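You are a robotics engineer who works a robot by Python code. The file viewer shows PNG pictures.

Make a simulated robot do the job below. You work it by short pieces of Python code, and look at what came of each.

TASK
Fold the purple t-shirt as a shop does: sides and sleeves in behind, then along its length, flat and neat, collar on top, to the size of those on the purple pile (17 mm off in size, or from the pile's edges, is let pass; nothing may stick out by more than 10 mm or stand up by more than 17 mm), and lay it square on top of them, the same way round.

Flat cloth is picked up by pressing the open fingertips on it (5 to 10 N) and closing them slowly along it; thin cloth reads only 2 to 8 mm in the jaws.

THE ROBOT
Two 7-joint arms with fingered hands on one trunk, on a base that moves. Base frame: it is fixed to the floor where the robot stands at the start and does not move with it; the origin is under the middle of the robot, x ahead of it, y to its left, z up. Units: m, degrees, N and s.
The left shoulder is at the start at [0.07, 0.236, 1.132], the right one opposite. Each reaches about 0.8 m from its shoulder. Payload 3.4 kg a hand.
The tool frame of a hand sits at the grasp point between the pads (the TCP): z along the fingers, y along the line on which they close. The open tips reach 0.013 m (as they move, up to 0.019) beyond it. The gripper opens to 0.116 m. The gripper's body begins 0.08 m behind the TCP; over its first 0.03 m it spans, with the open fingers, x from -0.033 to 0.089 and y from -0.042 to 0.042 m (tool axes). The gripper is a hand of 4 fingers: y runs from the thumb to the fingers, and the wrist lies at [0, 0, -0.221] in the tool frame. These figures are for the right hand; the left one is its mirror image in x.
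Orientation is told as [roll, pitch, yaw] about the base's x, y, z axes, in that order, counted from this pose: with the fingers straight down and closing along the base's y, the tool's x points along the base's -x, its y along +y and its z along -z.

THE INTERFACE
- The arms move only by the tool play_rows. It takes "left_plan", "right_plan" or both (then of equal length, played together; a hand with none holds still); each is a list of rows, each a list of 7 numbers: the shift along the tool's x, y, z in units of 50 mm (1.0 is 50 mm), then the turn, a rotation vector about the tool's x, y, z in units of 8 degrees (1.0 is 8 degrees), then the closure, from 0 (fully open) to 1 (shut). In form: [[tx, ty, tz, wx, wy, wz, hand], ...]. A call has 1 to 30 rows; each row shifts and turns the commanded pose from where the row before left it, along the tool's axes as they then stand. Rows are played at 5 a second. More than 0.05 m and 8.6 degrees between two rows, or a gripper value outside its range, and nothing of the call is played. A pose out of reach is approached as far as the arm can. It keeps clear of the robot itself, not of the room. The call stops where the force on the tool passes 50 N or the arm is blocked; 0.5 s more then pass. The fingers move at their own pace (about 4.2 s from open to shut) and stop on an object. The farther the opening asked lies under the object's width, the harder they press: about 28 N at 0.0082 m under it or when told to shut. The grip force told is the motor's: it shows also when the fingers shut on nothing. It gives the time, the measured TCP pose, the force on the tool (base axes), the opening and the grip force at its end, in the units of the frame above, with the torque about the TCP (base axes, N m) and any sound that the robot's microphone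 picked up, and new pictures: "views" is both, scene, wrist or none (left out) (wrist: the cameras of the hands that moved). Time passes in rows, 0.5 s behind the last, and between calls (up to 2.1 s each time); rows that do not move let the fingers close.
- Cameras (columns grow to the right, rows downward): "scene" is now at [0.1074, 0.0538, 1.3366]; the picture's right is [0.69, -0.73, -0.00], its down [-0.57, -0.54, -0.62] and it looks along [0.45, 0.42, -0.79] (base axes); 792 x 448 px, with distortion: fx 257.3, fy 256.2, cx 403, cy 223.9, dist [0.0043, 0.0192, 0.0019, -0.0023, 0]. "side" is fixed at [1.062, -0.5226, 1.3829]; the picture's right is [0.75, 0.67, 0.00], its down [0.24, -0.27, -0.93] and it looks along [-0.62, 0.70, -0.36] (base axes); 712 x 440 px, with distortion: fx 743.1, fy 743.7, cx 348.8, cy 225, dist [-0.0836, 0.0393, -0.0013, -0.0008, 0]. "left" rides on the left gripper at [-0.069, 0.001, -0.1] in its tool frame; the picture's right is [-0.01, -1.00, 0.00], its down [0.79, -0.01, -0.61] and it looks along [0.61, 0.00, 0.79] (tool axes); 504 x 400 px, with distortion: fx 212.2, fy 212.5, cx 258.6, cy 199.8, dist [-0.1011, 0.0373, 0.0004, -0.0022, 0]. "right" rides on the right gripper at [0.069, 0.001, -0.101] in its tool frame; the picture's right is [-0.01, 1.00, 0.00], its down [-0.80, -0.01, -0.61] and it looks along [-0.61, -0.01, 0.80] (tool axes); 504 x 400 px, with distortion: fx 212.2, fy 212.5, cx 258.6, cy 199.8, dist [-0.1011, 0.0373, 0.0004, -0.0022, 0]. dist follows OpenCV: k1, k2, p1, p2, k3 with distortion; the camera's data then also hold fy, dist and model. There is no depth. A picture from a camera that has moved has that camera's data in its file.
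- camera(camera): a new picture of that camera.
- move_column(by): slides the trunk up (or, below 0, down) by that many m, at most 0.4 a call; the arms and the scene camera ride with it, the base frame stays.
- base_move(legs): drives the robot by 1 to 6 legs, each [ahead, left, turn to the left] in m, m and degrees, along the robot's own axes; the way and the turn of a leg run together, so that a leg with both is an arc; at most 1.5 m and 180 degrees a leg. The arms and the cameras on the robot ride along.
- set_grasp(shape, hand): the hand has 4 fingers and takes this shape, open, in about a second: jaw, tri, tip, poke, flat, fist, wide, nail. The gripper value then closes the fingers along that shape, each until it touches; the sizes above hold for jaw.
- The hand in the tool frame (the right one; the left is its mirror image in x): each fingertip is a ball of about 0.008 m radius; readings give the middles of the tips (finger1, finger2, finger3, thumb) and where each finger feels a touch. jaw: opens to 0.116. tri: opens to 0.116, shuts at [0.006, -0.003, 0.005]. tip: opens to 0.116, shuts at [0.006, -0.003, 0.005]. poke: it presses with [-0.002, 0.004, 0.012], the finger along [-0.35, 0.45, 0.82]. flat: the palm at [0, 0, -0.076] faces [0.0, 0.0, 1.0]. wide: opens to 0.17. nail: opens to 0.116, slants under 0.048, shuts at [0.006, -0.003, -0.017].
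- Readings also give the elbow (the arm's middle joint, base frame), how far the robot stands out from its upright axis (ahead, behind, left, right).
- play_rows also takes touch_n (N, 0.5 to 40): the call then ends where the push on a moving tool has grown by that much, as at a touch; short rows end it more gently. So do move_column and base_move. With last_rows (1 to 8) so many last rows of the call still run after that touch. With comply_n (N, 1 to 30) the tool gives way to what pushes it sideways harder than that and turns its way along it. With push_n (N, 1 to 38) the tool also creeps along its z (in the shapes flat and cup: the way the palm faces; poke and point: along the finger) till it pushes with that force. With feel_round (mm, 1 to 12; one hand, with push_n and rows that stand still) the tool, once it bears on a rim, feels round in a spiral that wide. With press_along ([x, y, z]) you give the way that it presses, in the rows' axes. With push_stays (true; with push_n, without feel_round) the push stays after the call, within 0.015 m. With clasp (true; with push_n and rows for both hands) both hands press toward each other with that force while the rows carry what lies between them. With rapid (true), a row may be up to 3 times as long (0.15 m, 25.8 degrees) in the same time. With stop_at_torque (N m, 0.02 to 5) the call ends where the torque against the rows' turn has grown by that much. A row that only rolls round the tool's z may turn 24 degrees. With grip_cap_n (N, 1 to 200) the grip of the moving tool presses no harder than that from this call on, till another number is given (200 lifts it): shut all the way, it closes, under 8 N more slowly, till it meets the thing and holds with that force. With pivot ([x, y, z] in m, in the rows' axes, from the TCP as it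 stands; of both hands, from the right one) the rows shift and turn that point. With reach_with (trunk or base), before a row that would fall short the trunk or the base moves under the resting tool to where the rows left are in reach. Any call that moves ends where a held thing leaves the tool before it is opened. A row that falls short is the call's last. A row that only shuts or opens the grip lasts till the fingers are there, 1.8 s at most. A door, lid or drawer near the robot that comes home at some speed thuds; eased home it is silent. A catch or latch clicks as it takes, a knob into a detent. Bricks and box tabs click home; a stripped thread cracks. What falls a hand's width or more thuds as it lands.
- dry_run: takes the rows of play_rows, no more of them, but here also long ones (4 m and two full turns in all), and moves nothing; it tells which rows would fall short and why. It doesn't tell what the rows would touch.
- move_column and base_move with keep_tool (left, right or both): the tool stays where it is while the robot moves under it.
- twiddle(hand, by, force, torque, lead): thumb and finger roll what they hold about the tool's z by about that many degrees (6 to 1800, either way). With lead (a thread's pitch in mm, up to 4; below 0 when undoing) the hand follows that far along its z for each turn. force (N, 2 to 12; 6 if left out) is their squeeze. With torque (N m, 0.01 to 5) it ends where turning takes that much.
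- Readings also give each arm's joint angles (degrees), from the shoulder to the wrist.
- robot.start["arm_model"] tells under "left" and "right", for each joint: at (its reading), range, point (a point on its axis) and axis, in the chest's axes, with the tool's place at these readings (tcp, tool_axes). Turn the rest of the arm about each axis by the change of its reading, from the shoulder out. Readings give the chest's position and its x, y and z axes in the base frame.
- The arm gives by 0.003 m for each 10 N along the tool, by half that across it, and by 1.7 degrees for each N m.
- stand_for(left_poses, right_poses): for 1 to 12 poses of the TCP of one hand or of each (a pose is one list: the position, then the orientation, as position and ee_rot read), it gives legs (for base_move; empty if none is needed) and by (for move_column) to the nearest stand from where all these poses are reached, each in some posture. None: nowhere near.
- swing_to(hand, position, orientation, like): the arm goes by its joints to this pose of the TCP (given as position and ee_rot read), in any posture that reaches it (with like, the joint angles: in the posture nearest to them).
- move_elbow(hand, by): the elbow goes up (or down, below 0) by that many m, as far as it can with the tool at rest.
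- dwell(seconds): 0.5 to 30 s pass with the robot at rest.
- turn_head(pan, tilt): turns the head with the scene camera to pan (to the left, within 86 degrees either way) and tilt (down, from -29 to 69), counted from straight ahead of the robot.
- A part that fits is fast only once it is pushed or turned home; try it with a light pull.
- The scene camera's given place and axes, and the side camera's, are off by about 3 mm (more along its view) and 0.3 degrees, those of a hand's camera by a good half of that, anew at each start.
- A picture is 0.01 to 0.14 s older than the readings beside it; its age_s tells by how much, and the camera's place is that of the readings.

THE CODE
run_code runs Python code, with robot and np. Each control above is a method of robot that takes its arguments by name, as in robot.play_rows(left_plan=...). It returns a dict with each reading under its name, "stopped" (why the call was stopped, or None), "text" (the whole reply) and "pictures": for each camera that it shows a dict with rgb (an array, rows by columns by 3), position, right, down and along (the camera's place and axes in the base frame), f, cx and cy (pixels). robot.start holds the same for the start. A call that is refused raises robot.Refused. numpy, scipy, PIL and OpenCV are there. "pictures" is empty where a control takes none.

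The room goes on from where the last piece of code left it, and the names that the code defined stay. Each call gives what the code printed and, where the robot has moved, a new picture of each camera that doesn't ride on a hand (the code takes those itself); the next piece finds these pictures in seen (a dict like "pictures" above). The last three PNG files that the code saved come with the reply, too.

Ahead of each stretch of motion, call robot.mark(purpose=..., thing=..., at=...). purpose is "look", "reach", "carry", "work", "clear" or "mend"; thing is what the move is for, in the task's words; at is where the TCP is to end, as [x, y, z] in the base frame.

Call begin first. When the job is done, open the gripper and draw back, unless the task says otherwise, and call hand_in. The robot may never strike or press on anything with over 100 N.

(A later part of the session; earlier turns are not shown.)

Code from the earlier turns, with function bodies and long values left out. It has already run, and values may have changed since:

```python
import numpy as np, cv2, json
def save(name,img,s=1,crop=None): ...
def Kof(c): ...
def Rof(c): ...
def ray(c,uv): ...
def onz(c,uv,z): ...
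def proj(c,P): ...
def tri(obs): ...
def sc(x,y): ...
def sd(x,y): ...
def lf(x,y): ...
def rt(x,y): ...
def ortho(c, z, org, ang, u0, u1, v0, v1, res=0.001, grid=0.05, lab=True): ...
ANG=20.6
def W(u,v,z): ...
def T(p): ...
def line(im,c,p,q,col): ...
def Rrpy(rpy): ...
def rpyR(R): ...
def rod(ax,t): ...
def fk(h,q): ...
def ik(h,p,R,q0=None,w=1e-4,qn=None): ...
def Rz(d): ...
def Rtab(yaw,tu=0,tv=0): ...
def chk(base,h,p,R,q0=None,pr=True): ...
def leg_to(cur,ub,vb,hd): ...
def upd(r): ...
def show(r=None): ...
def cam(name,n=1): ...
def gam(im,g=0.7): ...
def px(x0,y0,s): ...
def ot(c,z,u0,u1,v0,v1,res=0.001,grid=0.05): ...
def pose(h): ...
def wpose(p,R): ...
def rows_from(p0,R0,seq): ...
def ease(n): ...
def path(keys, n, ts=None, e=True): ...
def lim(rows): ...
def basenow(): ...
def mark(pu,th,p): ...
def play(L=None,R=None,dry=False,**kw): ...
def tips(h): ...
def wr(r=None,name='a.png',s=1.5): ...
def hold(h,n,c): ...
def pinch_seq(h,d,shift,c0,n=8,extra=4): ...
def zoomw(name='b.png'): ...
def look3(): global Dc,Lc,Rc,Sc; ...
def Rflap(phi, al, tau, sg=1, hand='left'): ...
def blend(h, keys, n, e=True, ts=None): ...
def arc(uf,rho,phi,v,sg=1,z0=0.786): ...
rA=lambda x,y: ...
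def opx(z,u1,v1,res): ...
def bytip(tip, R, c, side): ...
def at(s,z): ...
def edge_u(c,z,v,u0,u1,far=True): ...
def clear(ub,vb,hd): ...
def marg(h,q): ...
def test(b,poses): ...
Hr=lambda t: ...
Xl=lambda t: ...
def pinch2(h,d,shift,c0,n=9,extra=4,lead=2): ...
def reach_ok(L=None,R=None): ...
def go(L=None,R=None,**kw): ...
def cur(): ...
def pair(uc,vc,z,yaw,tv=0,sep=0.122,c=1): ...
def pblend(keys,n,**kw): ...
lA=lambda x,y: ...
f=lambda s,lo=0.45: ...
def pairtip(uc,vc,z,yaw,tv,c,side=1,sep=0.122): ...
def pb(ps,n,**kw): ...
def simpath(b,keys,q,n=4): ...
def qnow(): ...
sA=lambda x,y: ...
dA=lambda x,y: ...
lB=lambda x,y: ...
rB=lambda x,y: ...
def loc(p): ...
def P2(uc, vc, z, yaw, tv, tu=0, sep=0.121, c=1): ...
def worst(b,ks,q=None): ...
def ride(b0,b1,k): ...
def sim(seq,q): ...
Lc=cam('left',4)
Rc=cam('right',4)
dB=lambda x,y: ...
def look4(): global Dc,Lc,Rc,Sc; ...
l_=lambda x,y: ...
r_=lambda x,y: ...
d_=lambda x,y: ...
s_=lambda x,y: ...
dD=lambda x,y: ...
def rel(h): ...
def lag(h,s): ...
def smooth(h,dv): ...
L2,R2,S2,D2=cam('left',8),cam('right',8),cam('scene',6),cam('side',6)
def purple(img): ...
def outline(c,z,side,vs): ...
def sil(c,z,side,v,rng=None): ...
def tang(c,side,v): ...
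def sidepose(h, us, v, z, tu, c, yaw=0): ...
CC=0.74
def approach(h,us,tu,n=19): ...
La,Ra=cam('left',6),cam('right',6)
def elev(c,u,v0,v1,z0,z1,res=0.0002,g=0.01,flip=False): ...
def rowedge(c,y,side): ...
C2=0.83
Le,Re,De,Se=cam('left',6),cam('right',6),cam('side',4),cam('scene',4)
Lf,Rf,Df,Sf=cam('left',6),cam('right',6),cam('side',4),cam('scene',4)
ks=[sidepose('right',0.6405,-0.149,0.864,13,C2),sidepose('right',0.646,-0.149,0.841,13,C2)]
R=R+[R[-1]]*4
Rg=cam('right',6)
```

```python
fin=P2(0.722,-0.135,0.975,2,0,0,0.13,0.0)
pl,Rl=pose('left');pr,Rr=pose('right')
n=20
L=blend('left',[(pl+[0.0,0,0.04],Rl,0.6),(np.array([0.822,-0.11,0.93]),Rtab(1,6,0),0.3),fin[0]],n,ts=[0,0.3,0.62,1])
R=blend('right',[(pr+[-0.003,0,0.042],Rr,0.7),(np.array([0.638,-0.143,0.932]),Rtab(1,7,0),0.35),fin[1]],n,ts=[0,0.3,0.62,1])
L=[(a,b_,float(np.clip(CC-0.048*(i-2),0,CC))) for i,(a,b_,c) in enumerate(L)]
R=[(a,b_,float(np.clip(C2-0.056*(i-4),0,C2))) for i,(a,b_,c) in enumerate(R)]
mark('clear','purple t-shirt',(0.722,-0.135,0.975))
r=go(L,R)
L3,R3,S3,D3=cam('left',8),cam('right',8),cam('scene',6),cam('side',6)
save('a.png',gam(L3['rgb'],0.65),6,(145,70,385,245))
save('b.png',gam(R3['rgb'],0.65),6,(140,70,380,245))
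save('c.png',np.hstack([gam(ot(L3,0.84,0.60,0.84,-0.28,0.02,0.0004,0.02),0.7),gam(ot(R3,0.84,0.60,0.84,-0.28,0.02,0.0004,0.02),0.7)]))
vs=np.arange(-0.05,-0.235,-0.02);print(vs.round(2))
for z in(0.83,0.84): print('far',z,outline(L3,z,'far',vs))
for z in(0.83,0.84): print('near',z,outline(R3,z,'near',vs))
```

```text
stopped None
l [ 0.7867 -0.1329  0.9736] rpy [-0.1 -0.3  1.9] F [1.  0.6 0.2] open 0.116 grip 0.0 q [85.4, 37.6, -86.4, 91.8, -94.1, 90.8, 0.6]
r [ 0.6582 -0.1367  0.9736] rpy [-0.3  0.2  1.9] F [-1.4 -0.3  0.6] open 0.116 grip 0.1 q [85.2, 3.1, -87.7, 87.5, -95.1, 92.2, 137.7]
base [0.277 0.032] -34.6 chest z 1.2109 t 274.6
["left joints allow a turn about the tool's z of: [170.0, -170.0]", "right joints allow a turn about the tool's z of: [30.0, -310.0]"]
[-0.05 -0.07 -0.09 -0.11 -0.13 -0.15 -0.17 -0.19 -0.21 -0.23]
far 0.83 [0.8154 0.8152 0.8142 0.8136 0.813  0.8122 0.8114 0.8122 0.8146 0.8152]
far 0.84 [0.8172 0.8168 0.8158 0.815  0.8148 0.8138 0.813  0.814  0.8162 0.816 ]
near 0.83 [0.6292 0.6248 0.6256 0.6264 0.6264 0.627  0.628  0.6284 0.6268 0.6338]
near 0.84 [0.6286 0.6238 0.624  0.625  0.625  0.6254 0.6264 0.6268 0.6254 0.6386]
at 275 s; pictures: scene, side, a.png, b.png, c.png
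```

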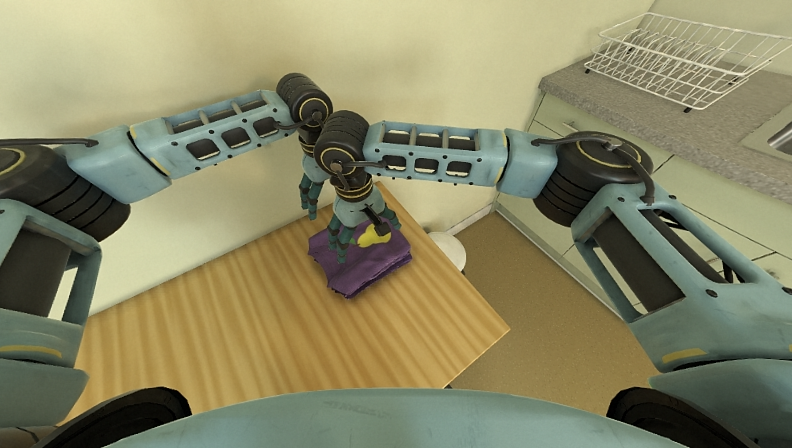

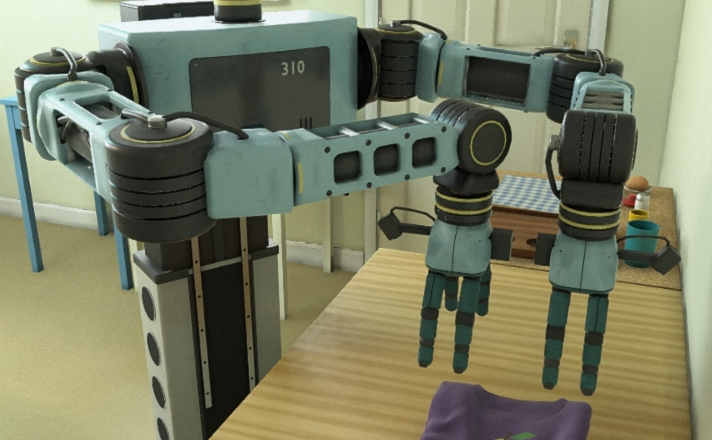

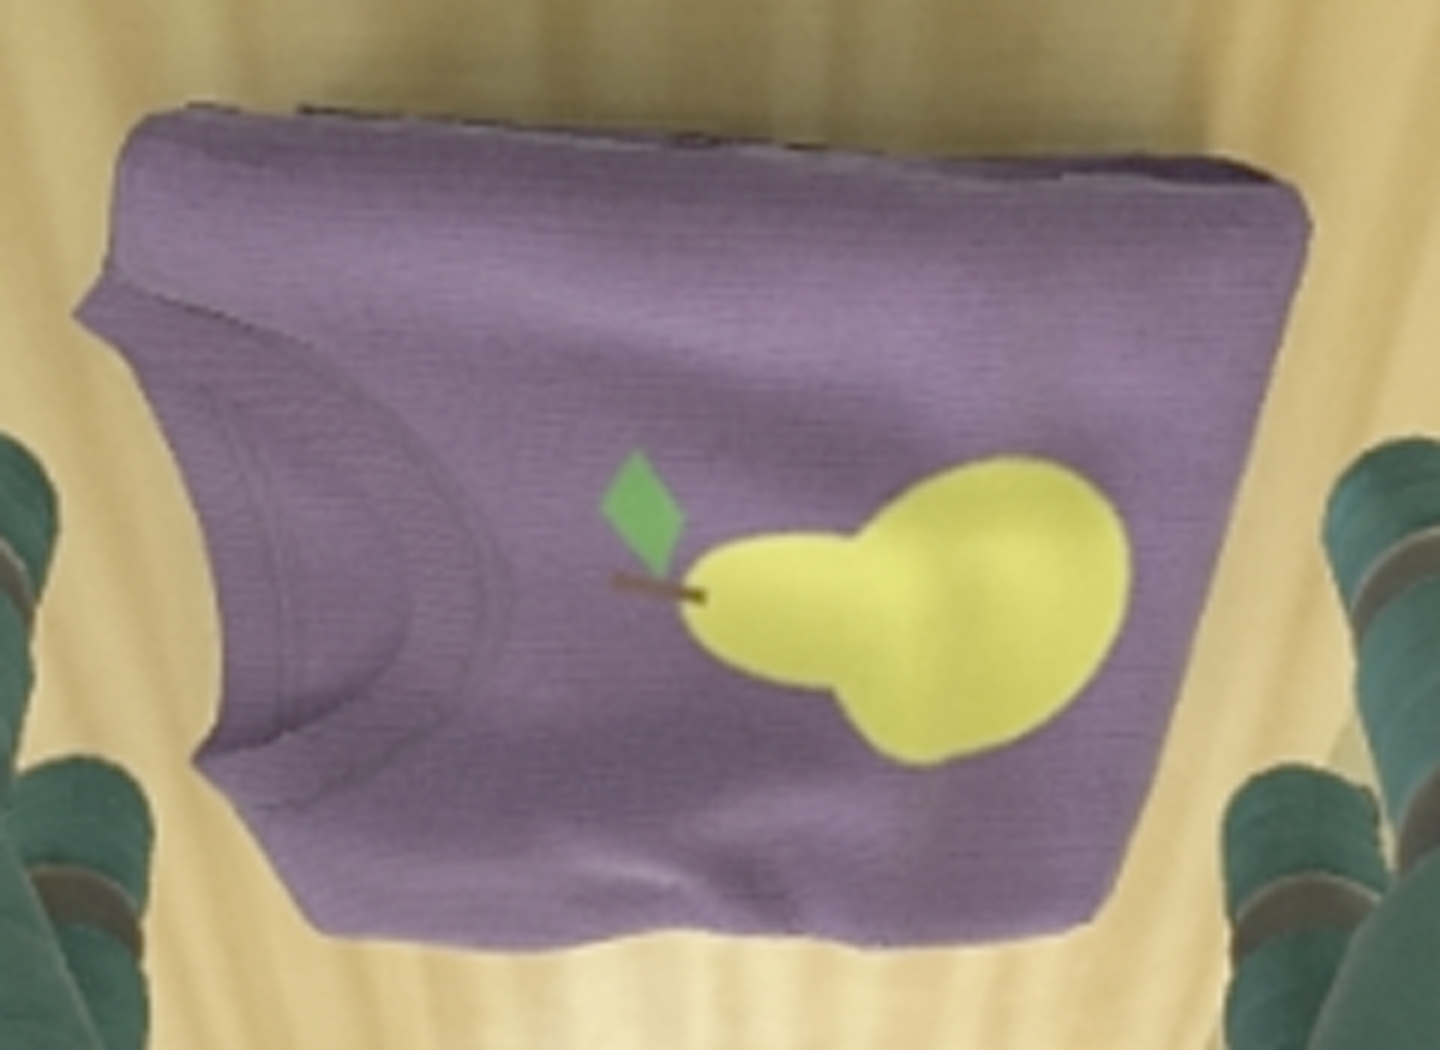

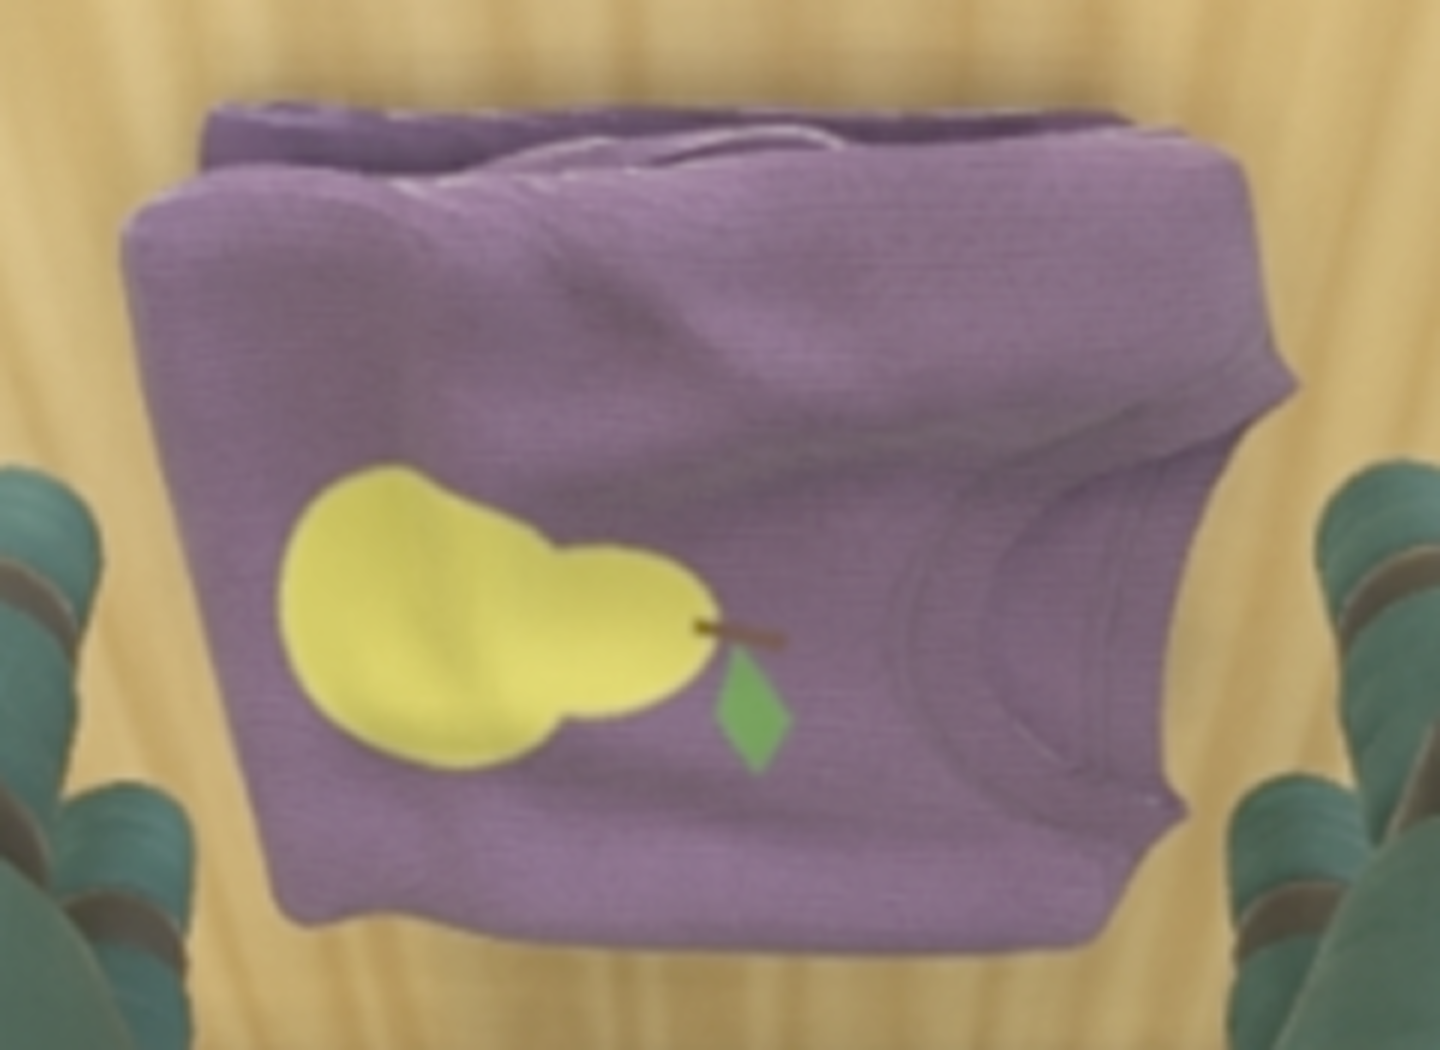

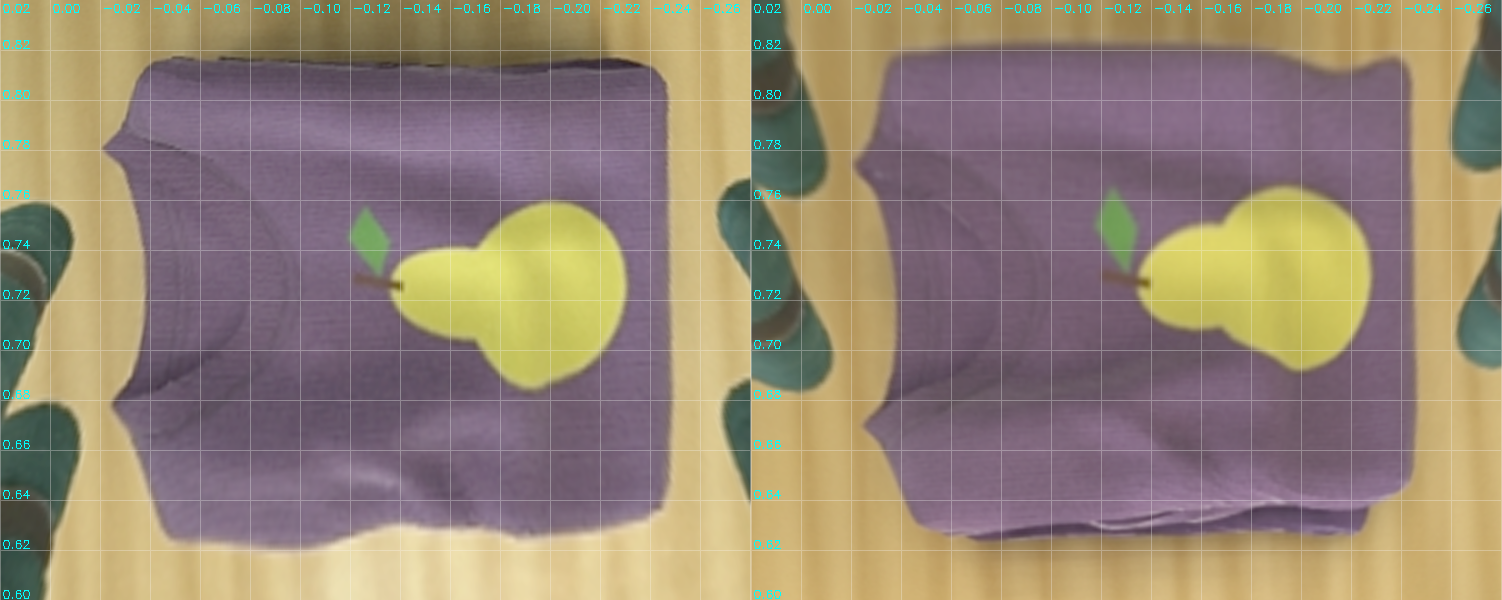

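```python
L3,R3=cam('left',16),cam('right',16)
from scipy.ndimage import gaussian_filter as gf
us=np.arange(0.82,0.62,-0.0006);vs_=np.arange(-0.015,-0.25,-0.0006);V,U=np.meshgrid(vs_,us)
def samp(c,z,dv=0):
    P=(Rz(ANG)@np.stack([U.ravel(),V.ravel()+dv,np.full(U.size,z)])).T;uv=proj(c,P).astype(np.float32)
    g=np.log(c['rgb'].astype(np.float32).sum(2)+1)
    im=cv2.remap(g,uv[:,0].reshape(U.shape),uv[:,1].reshape(U.shape),cv2.INTER_CUBIC)
    d=gf(im,1.2)-gf(im,4.5);return d/np.sqrt(gf(d*d,5)+1e-6)
zs=np.arange(0.824,0.872,0.001);best=None
for dv in(-0.0015,-0.0008,0,0.0008):
    C=np.array([gf(samp(L3,z,dv)*samp(R3,z,-dv),13) for z in zs]);s=C.max(0)[30:-30,40:-30].mean();print(dv,s)
    if best is None or s>best[0]: best=(s,dv,C)
C=best[2];Z=zs[C.argmax(0)];Q=C.max(0)
np.set_printoptions(linewidth=200)
print('v',vs_[25::28].round(3))
for i in range(18,len(us)-10,22): print(round(us[i],3),' '.join('%3d%s'%((Z[i,j]-0.8)*1000+.5,' ' if Q[i,j]>0.25 else '?') for j in range(25,len(vs_),28)))
save('a.png',np.vstack([cv2.resize(gam(c['rgb'][365:440,410:610],0.65),None,fx=7,fy=7,interpolation=cv2.INTER_CUBIC) for c in(D2,D3)]))
save('b.png',gam(S3['rgb'],0.65),10,(295,195,425,305))
```

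```text
-0.0015 0.31496915
-0.0008 0.38748947
0 0.3368621
0.0008 0.25234833
v [-0.03  -0.047 -0.064 -0.08  -0.097 -0.114 -0.131 -0.148 -0.164 -0.181 -0.198 -0.215 -0.232 -0.248]
0.809  62   43   46   49   51   52   45?  52   52   52   65?  36   36?  60 
0.796  36   44?  49?  51   52   53   60   54   54   53   71?  36?  47?  43 
0.783  34   39   40   43   44   45   46   46   46   52   72?  46   59   59 
0.77  35   39   40   41   43   45   46   46   46   47   45   44   68   44 
0.756  37   39   39   41   43   45   47   47   48   47   45   43   68   44 
0.743  38   41   39   42   43   43   44   46   48   48   46   43   71   44 
0.73  45   43   33   42   42   42   41   42?  42?  46   44   43   44   44 
0.717  24   24   32   36   41   41   41   41   43   46   47   44   45   44 
0.704  24   24   35   37   40   41   41   42   44   50   43   43   72   45 
0.69  25   24   35   39   42   42   50?  51   50   51   44   44   71   46 
0.677  29?  24   44   52?  60?  53   54   53   50   52   44   44   60   46 
0.664  39   44?  32?  52   53   53   54   53   51   53   48   49   48   45 
0.651  42   43   51?  52   53   51   51   53   53   55   54   50   50   48 
0.638  66   46   47?  51   52   24   49?  50?  50?  55?  53   51   49   67
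at 275 s; pictures: a.png, b.png
```

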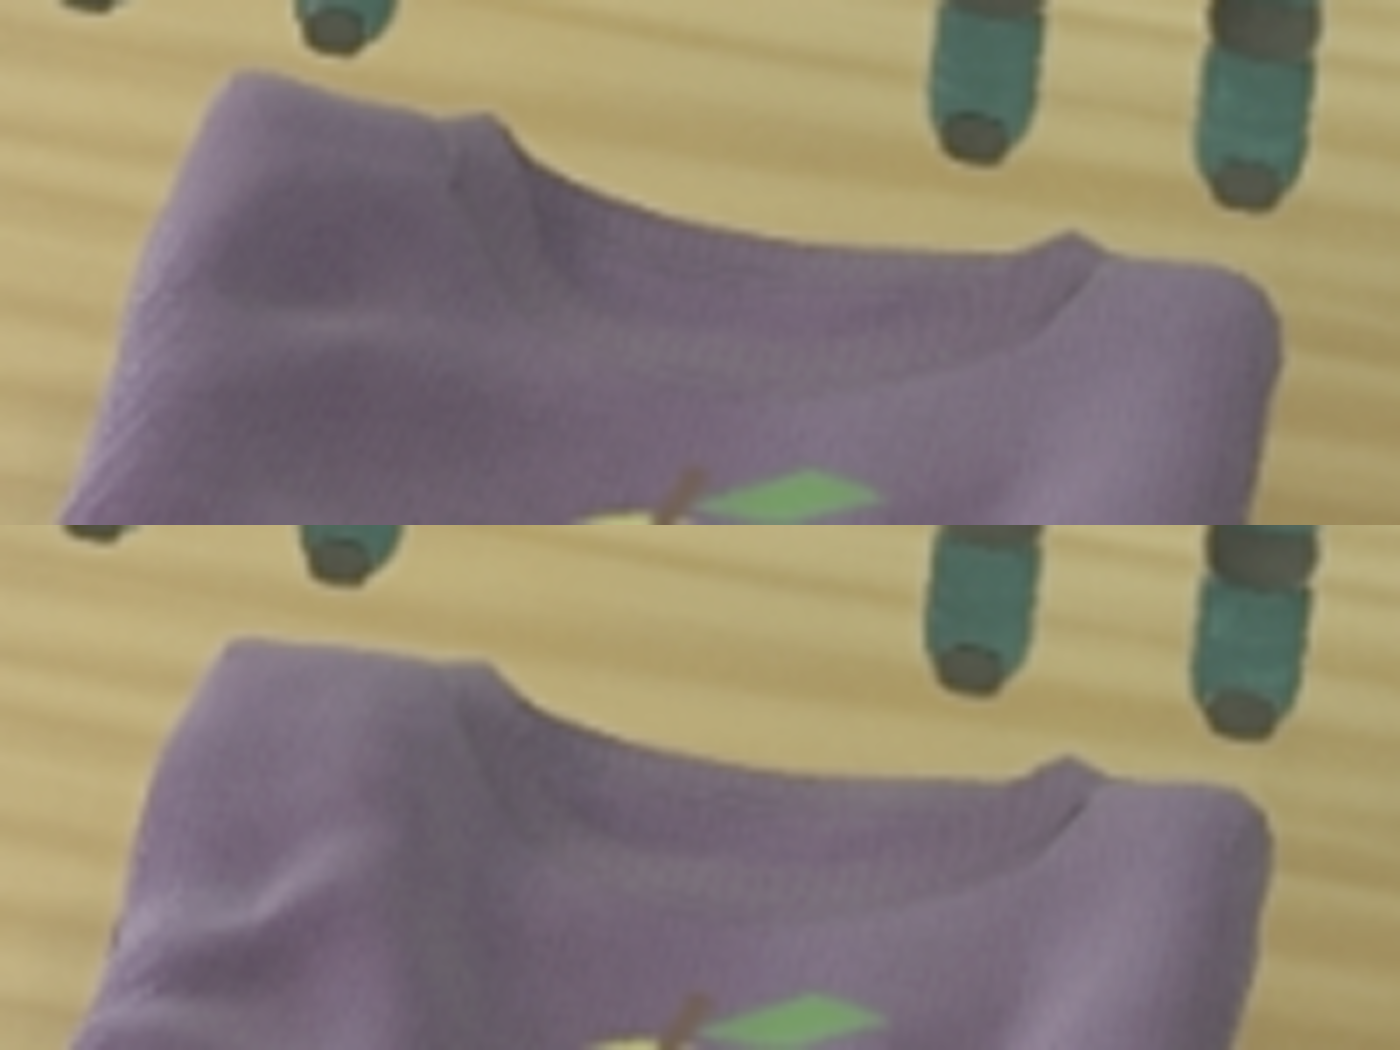

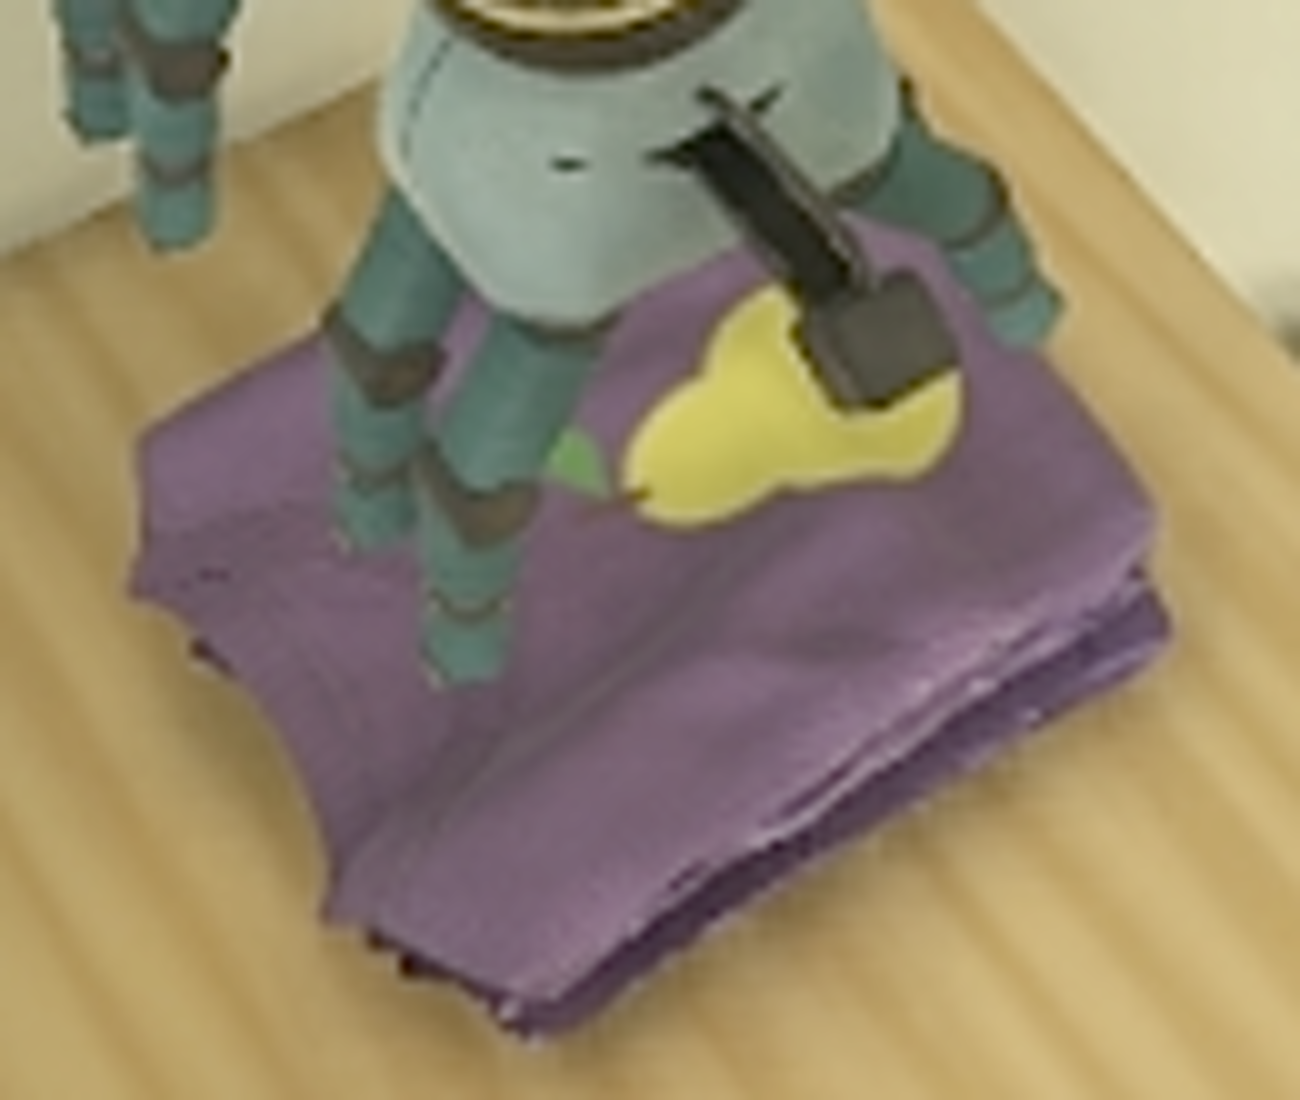

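```python
pl,Rl=pose('left');pr,Rr=pose('right')
L=blend('left',[(pl+[-0.03,0.09,0.07],Rl,0)],10);R=blend('right',[(pr+[-0.02,-0.07,0.07],Rr,0)],10)
mark('clear','purple t-shirt',tuple((L[-1][0]+R[-1][0])/2))
r=go(L,R)
look4()
a_=px(145,70,6);b_=px(140,70,6)
for nm,obs in dict(neckFar=[(L3,a_(72,314)),(R3,b_(1190,812))],neckNear=[(L3,a_(191,761)),(R3,b_(1300,384))]).items():
    p,e=tri(obs);print(nm,T(p).round(4),e)
save('c.png',np.hstack([gam(ot(Lc,0.838,0.60,0.84,-0.28,0.02,0.0004,0.02),0.7),gam(ot(Rc,0.838,0.60,0.84,-0.28,0.02,0.0004,0.02),0.7)]))
```

```text
stopped None
l [ 0.7574 -0.0431  1.0447] rpy [-0.2 -0.3  1.9] F [ 0.1 -0.  -0.3] open 0.116 grip 0.1 q [90.5, 56.0, -80.4, 113.6, -86.2, 98.9, 4.4]
r [ 0.638  -0.2068  1.0442] rpy [-0.3  0.2  1.9] F [-1.   0.9  1.4] open 0.116 grip 0.1 q [90.9, 15.4, -81.3, 94.4, -88.7, 99.1, 132.6]
base [0.277 0.032] -34.6 chest z 1.2109 t 277.1
["left joints allow a turn about the tool's z of: [170.0, -160.0]", "right joints allow a turn about the tool's z of: [40.0, -300.0]"]
neckFar [ 0.7788 -0.0174  0.833 ] [0.2, 0.2]
neckNear [ 0.6721 -0.0207  0.8316] [0.1, 0.1]
at 277 s; pictures: scene, side, a.png, b.png, c.png
```

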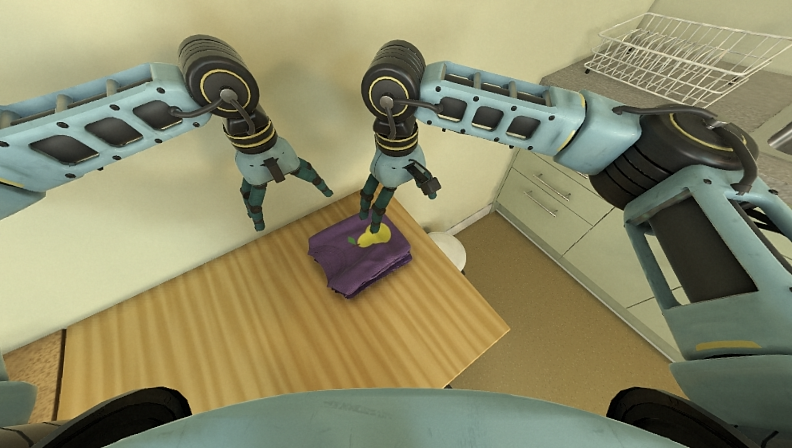

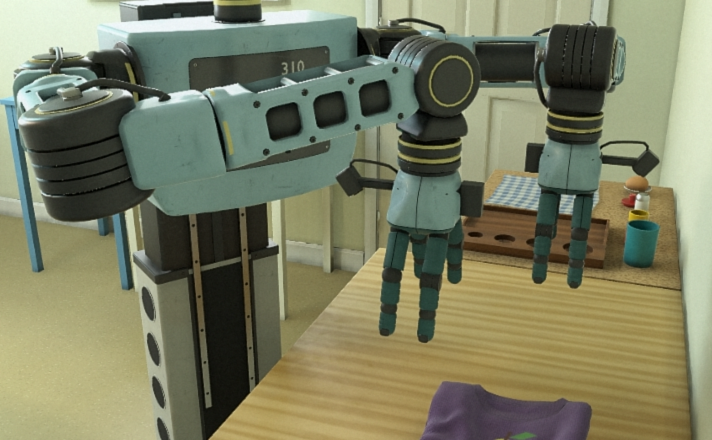

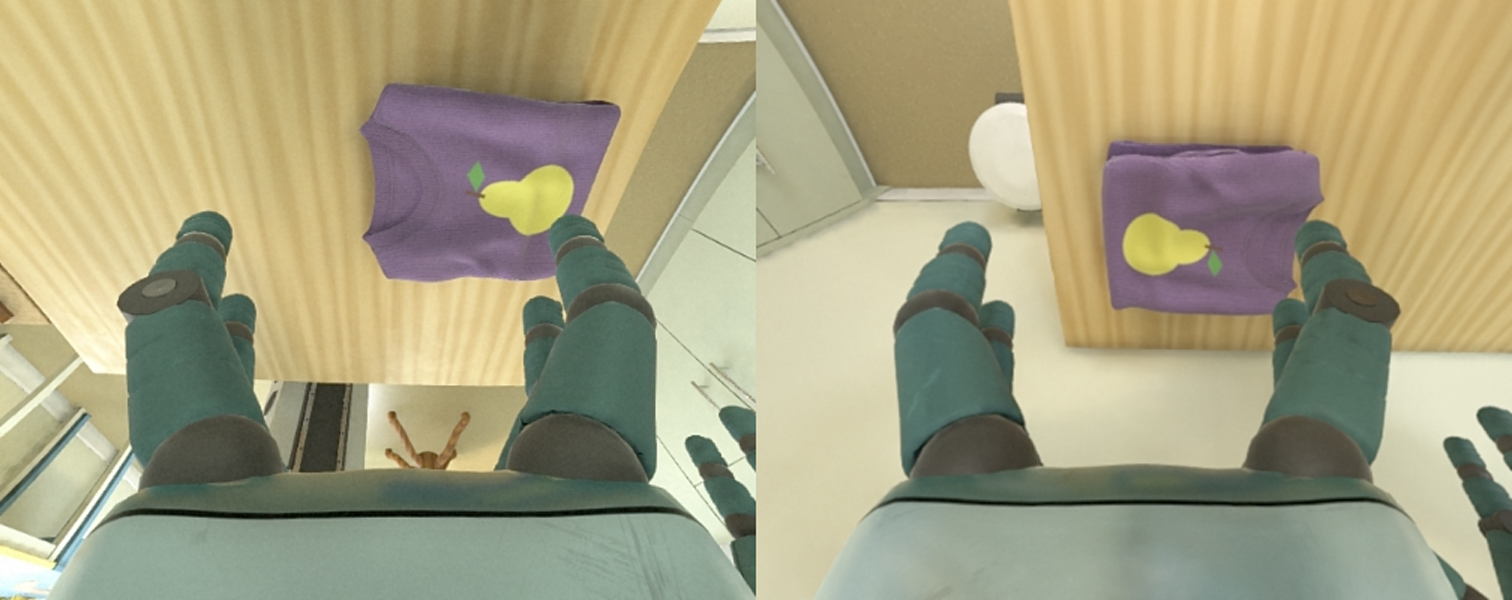

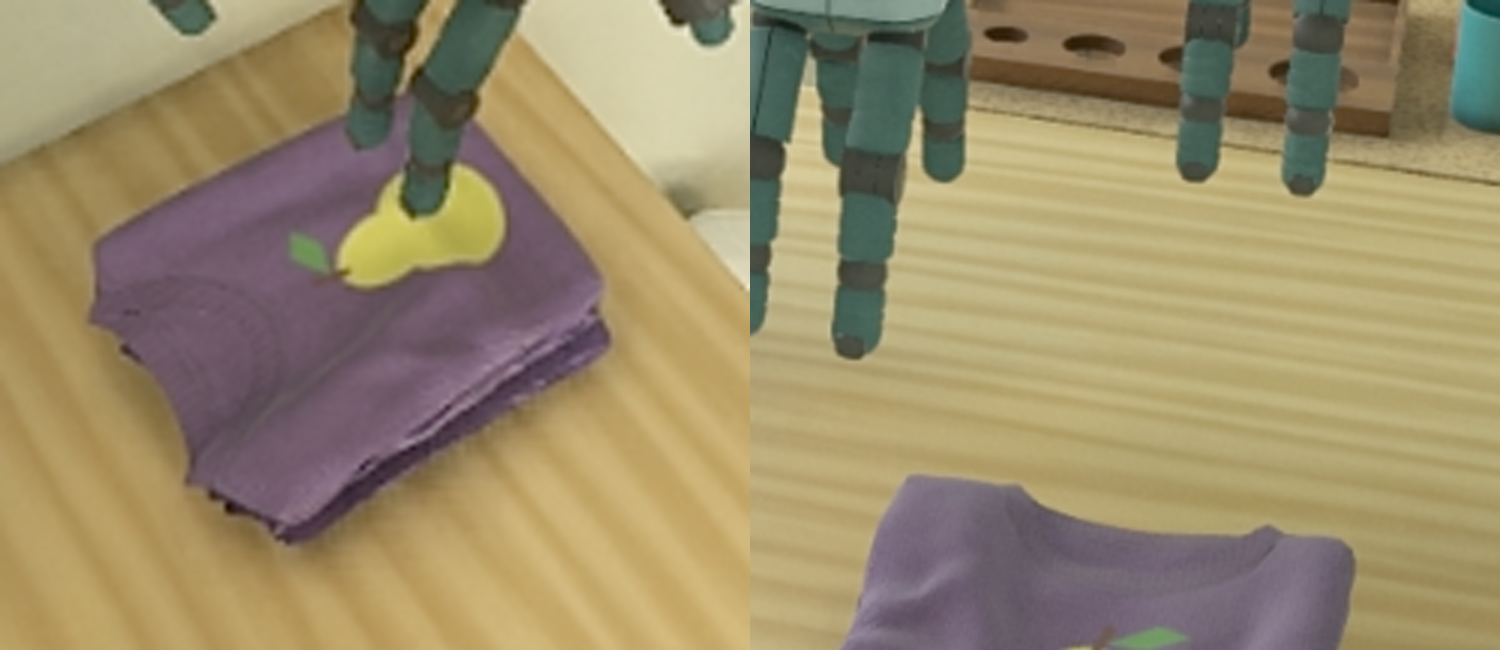

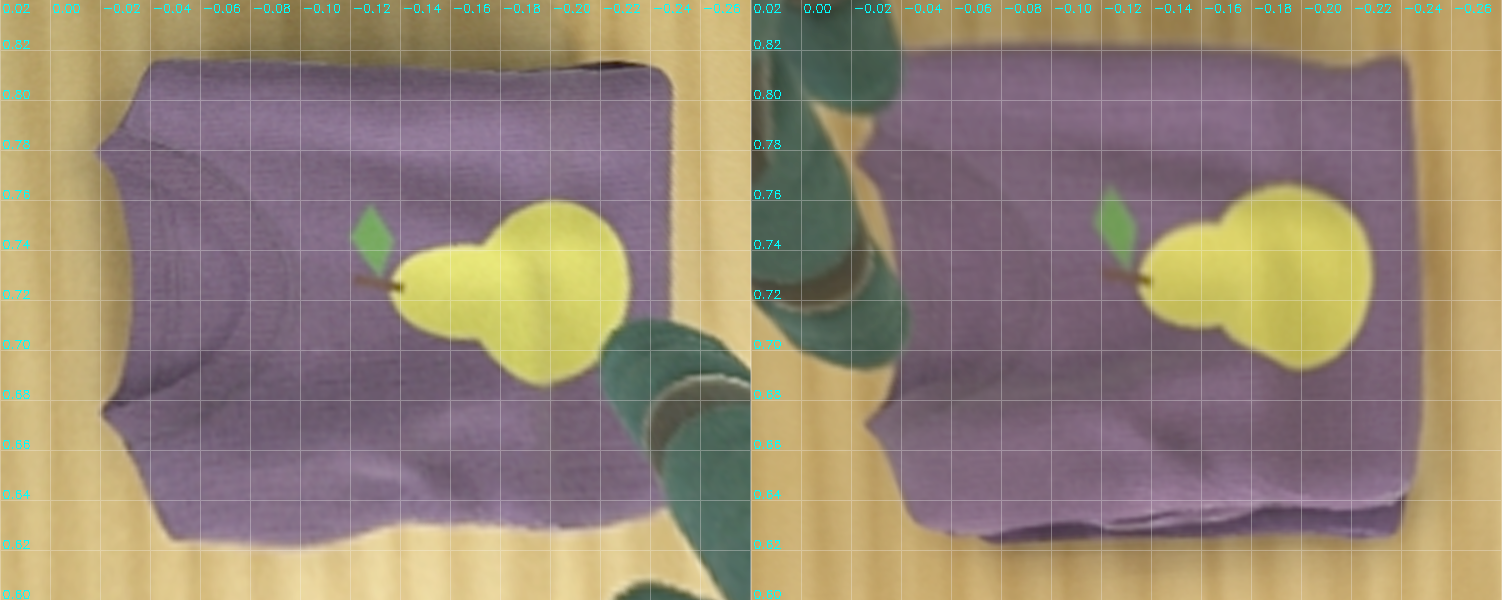

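Request:
hand_in()

```text
Handed in.
```

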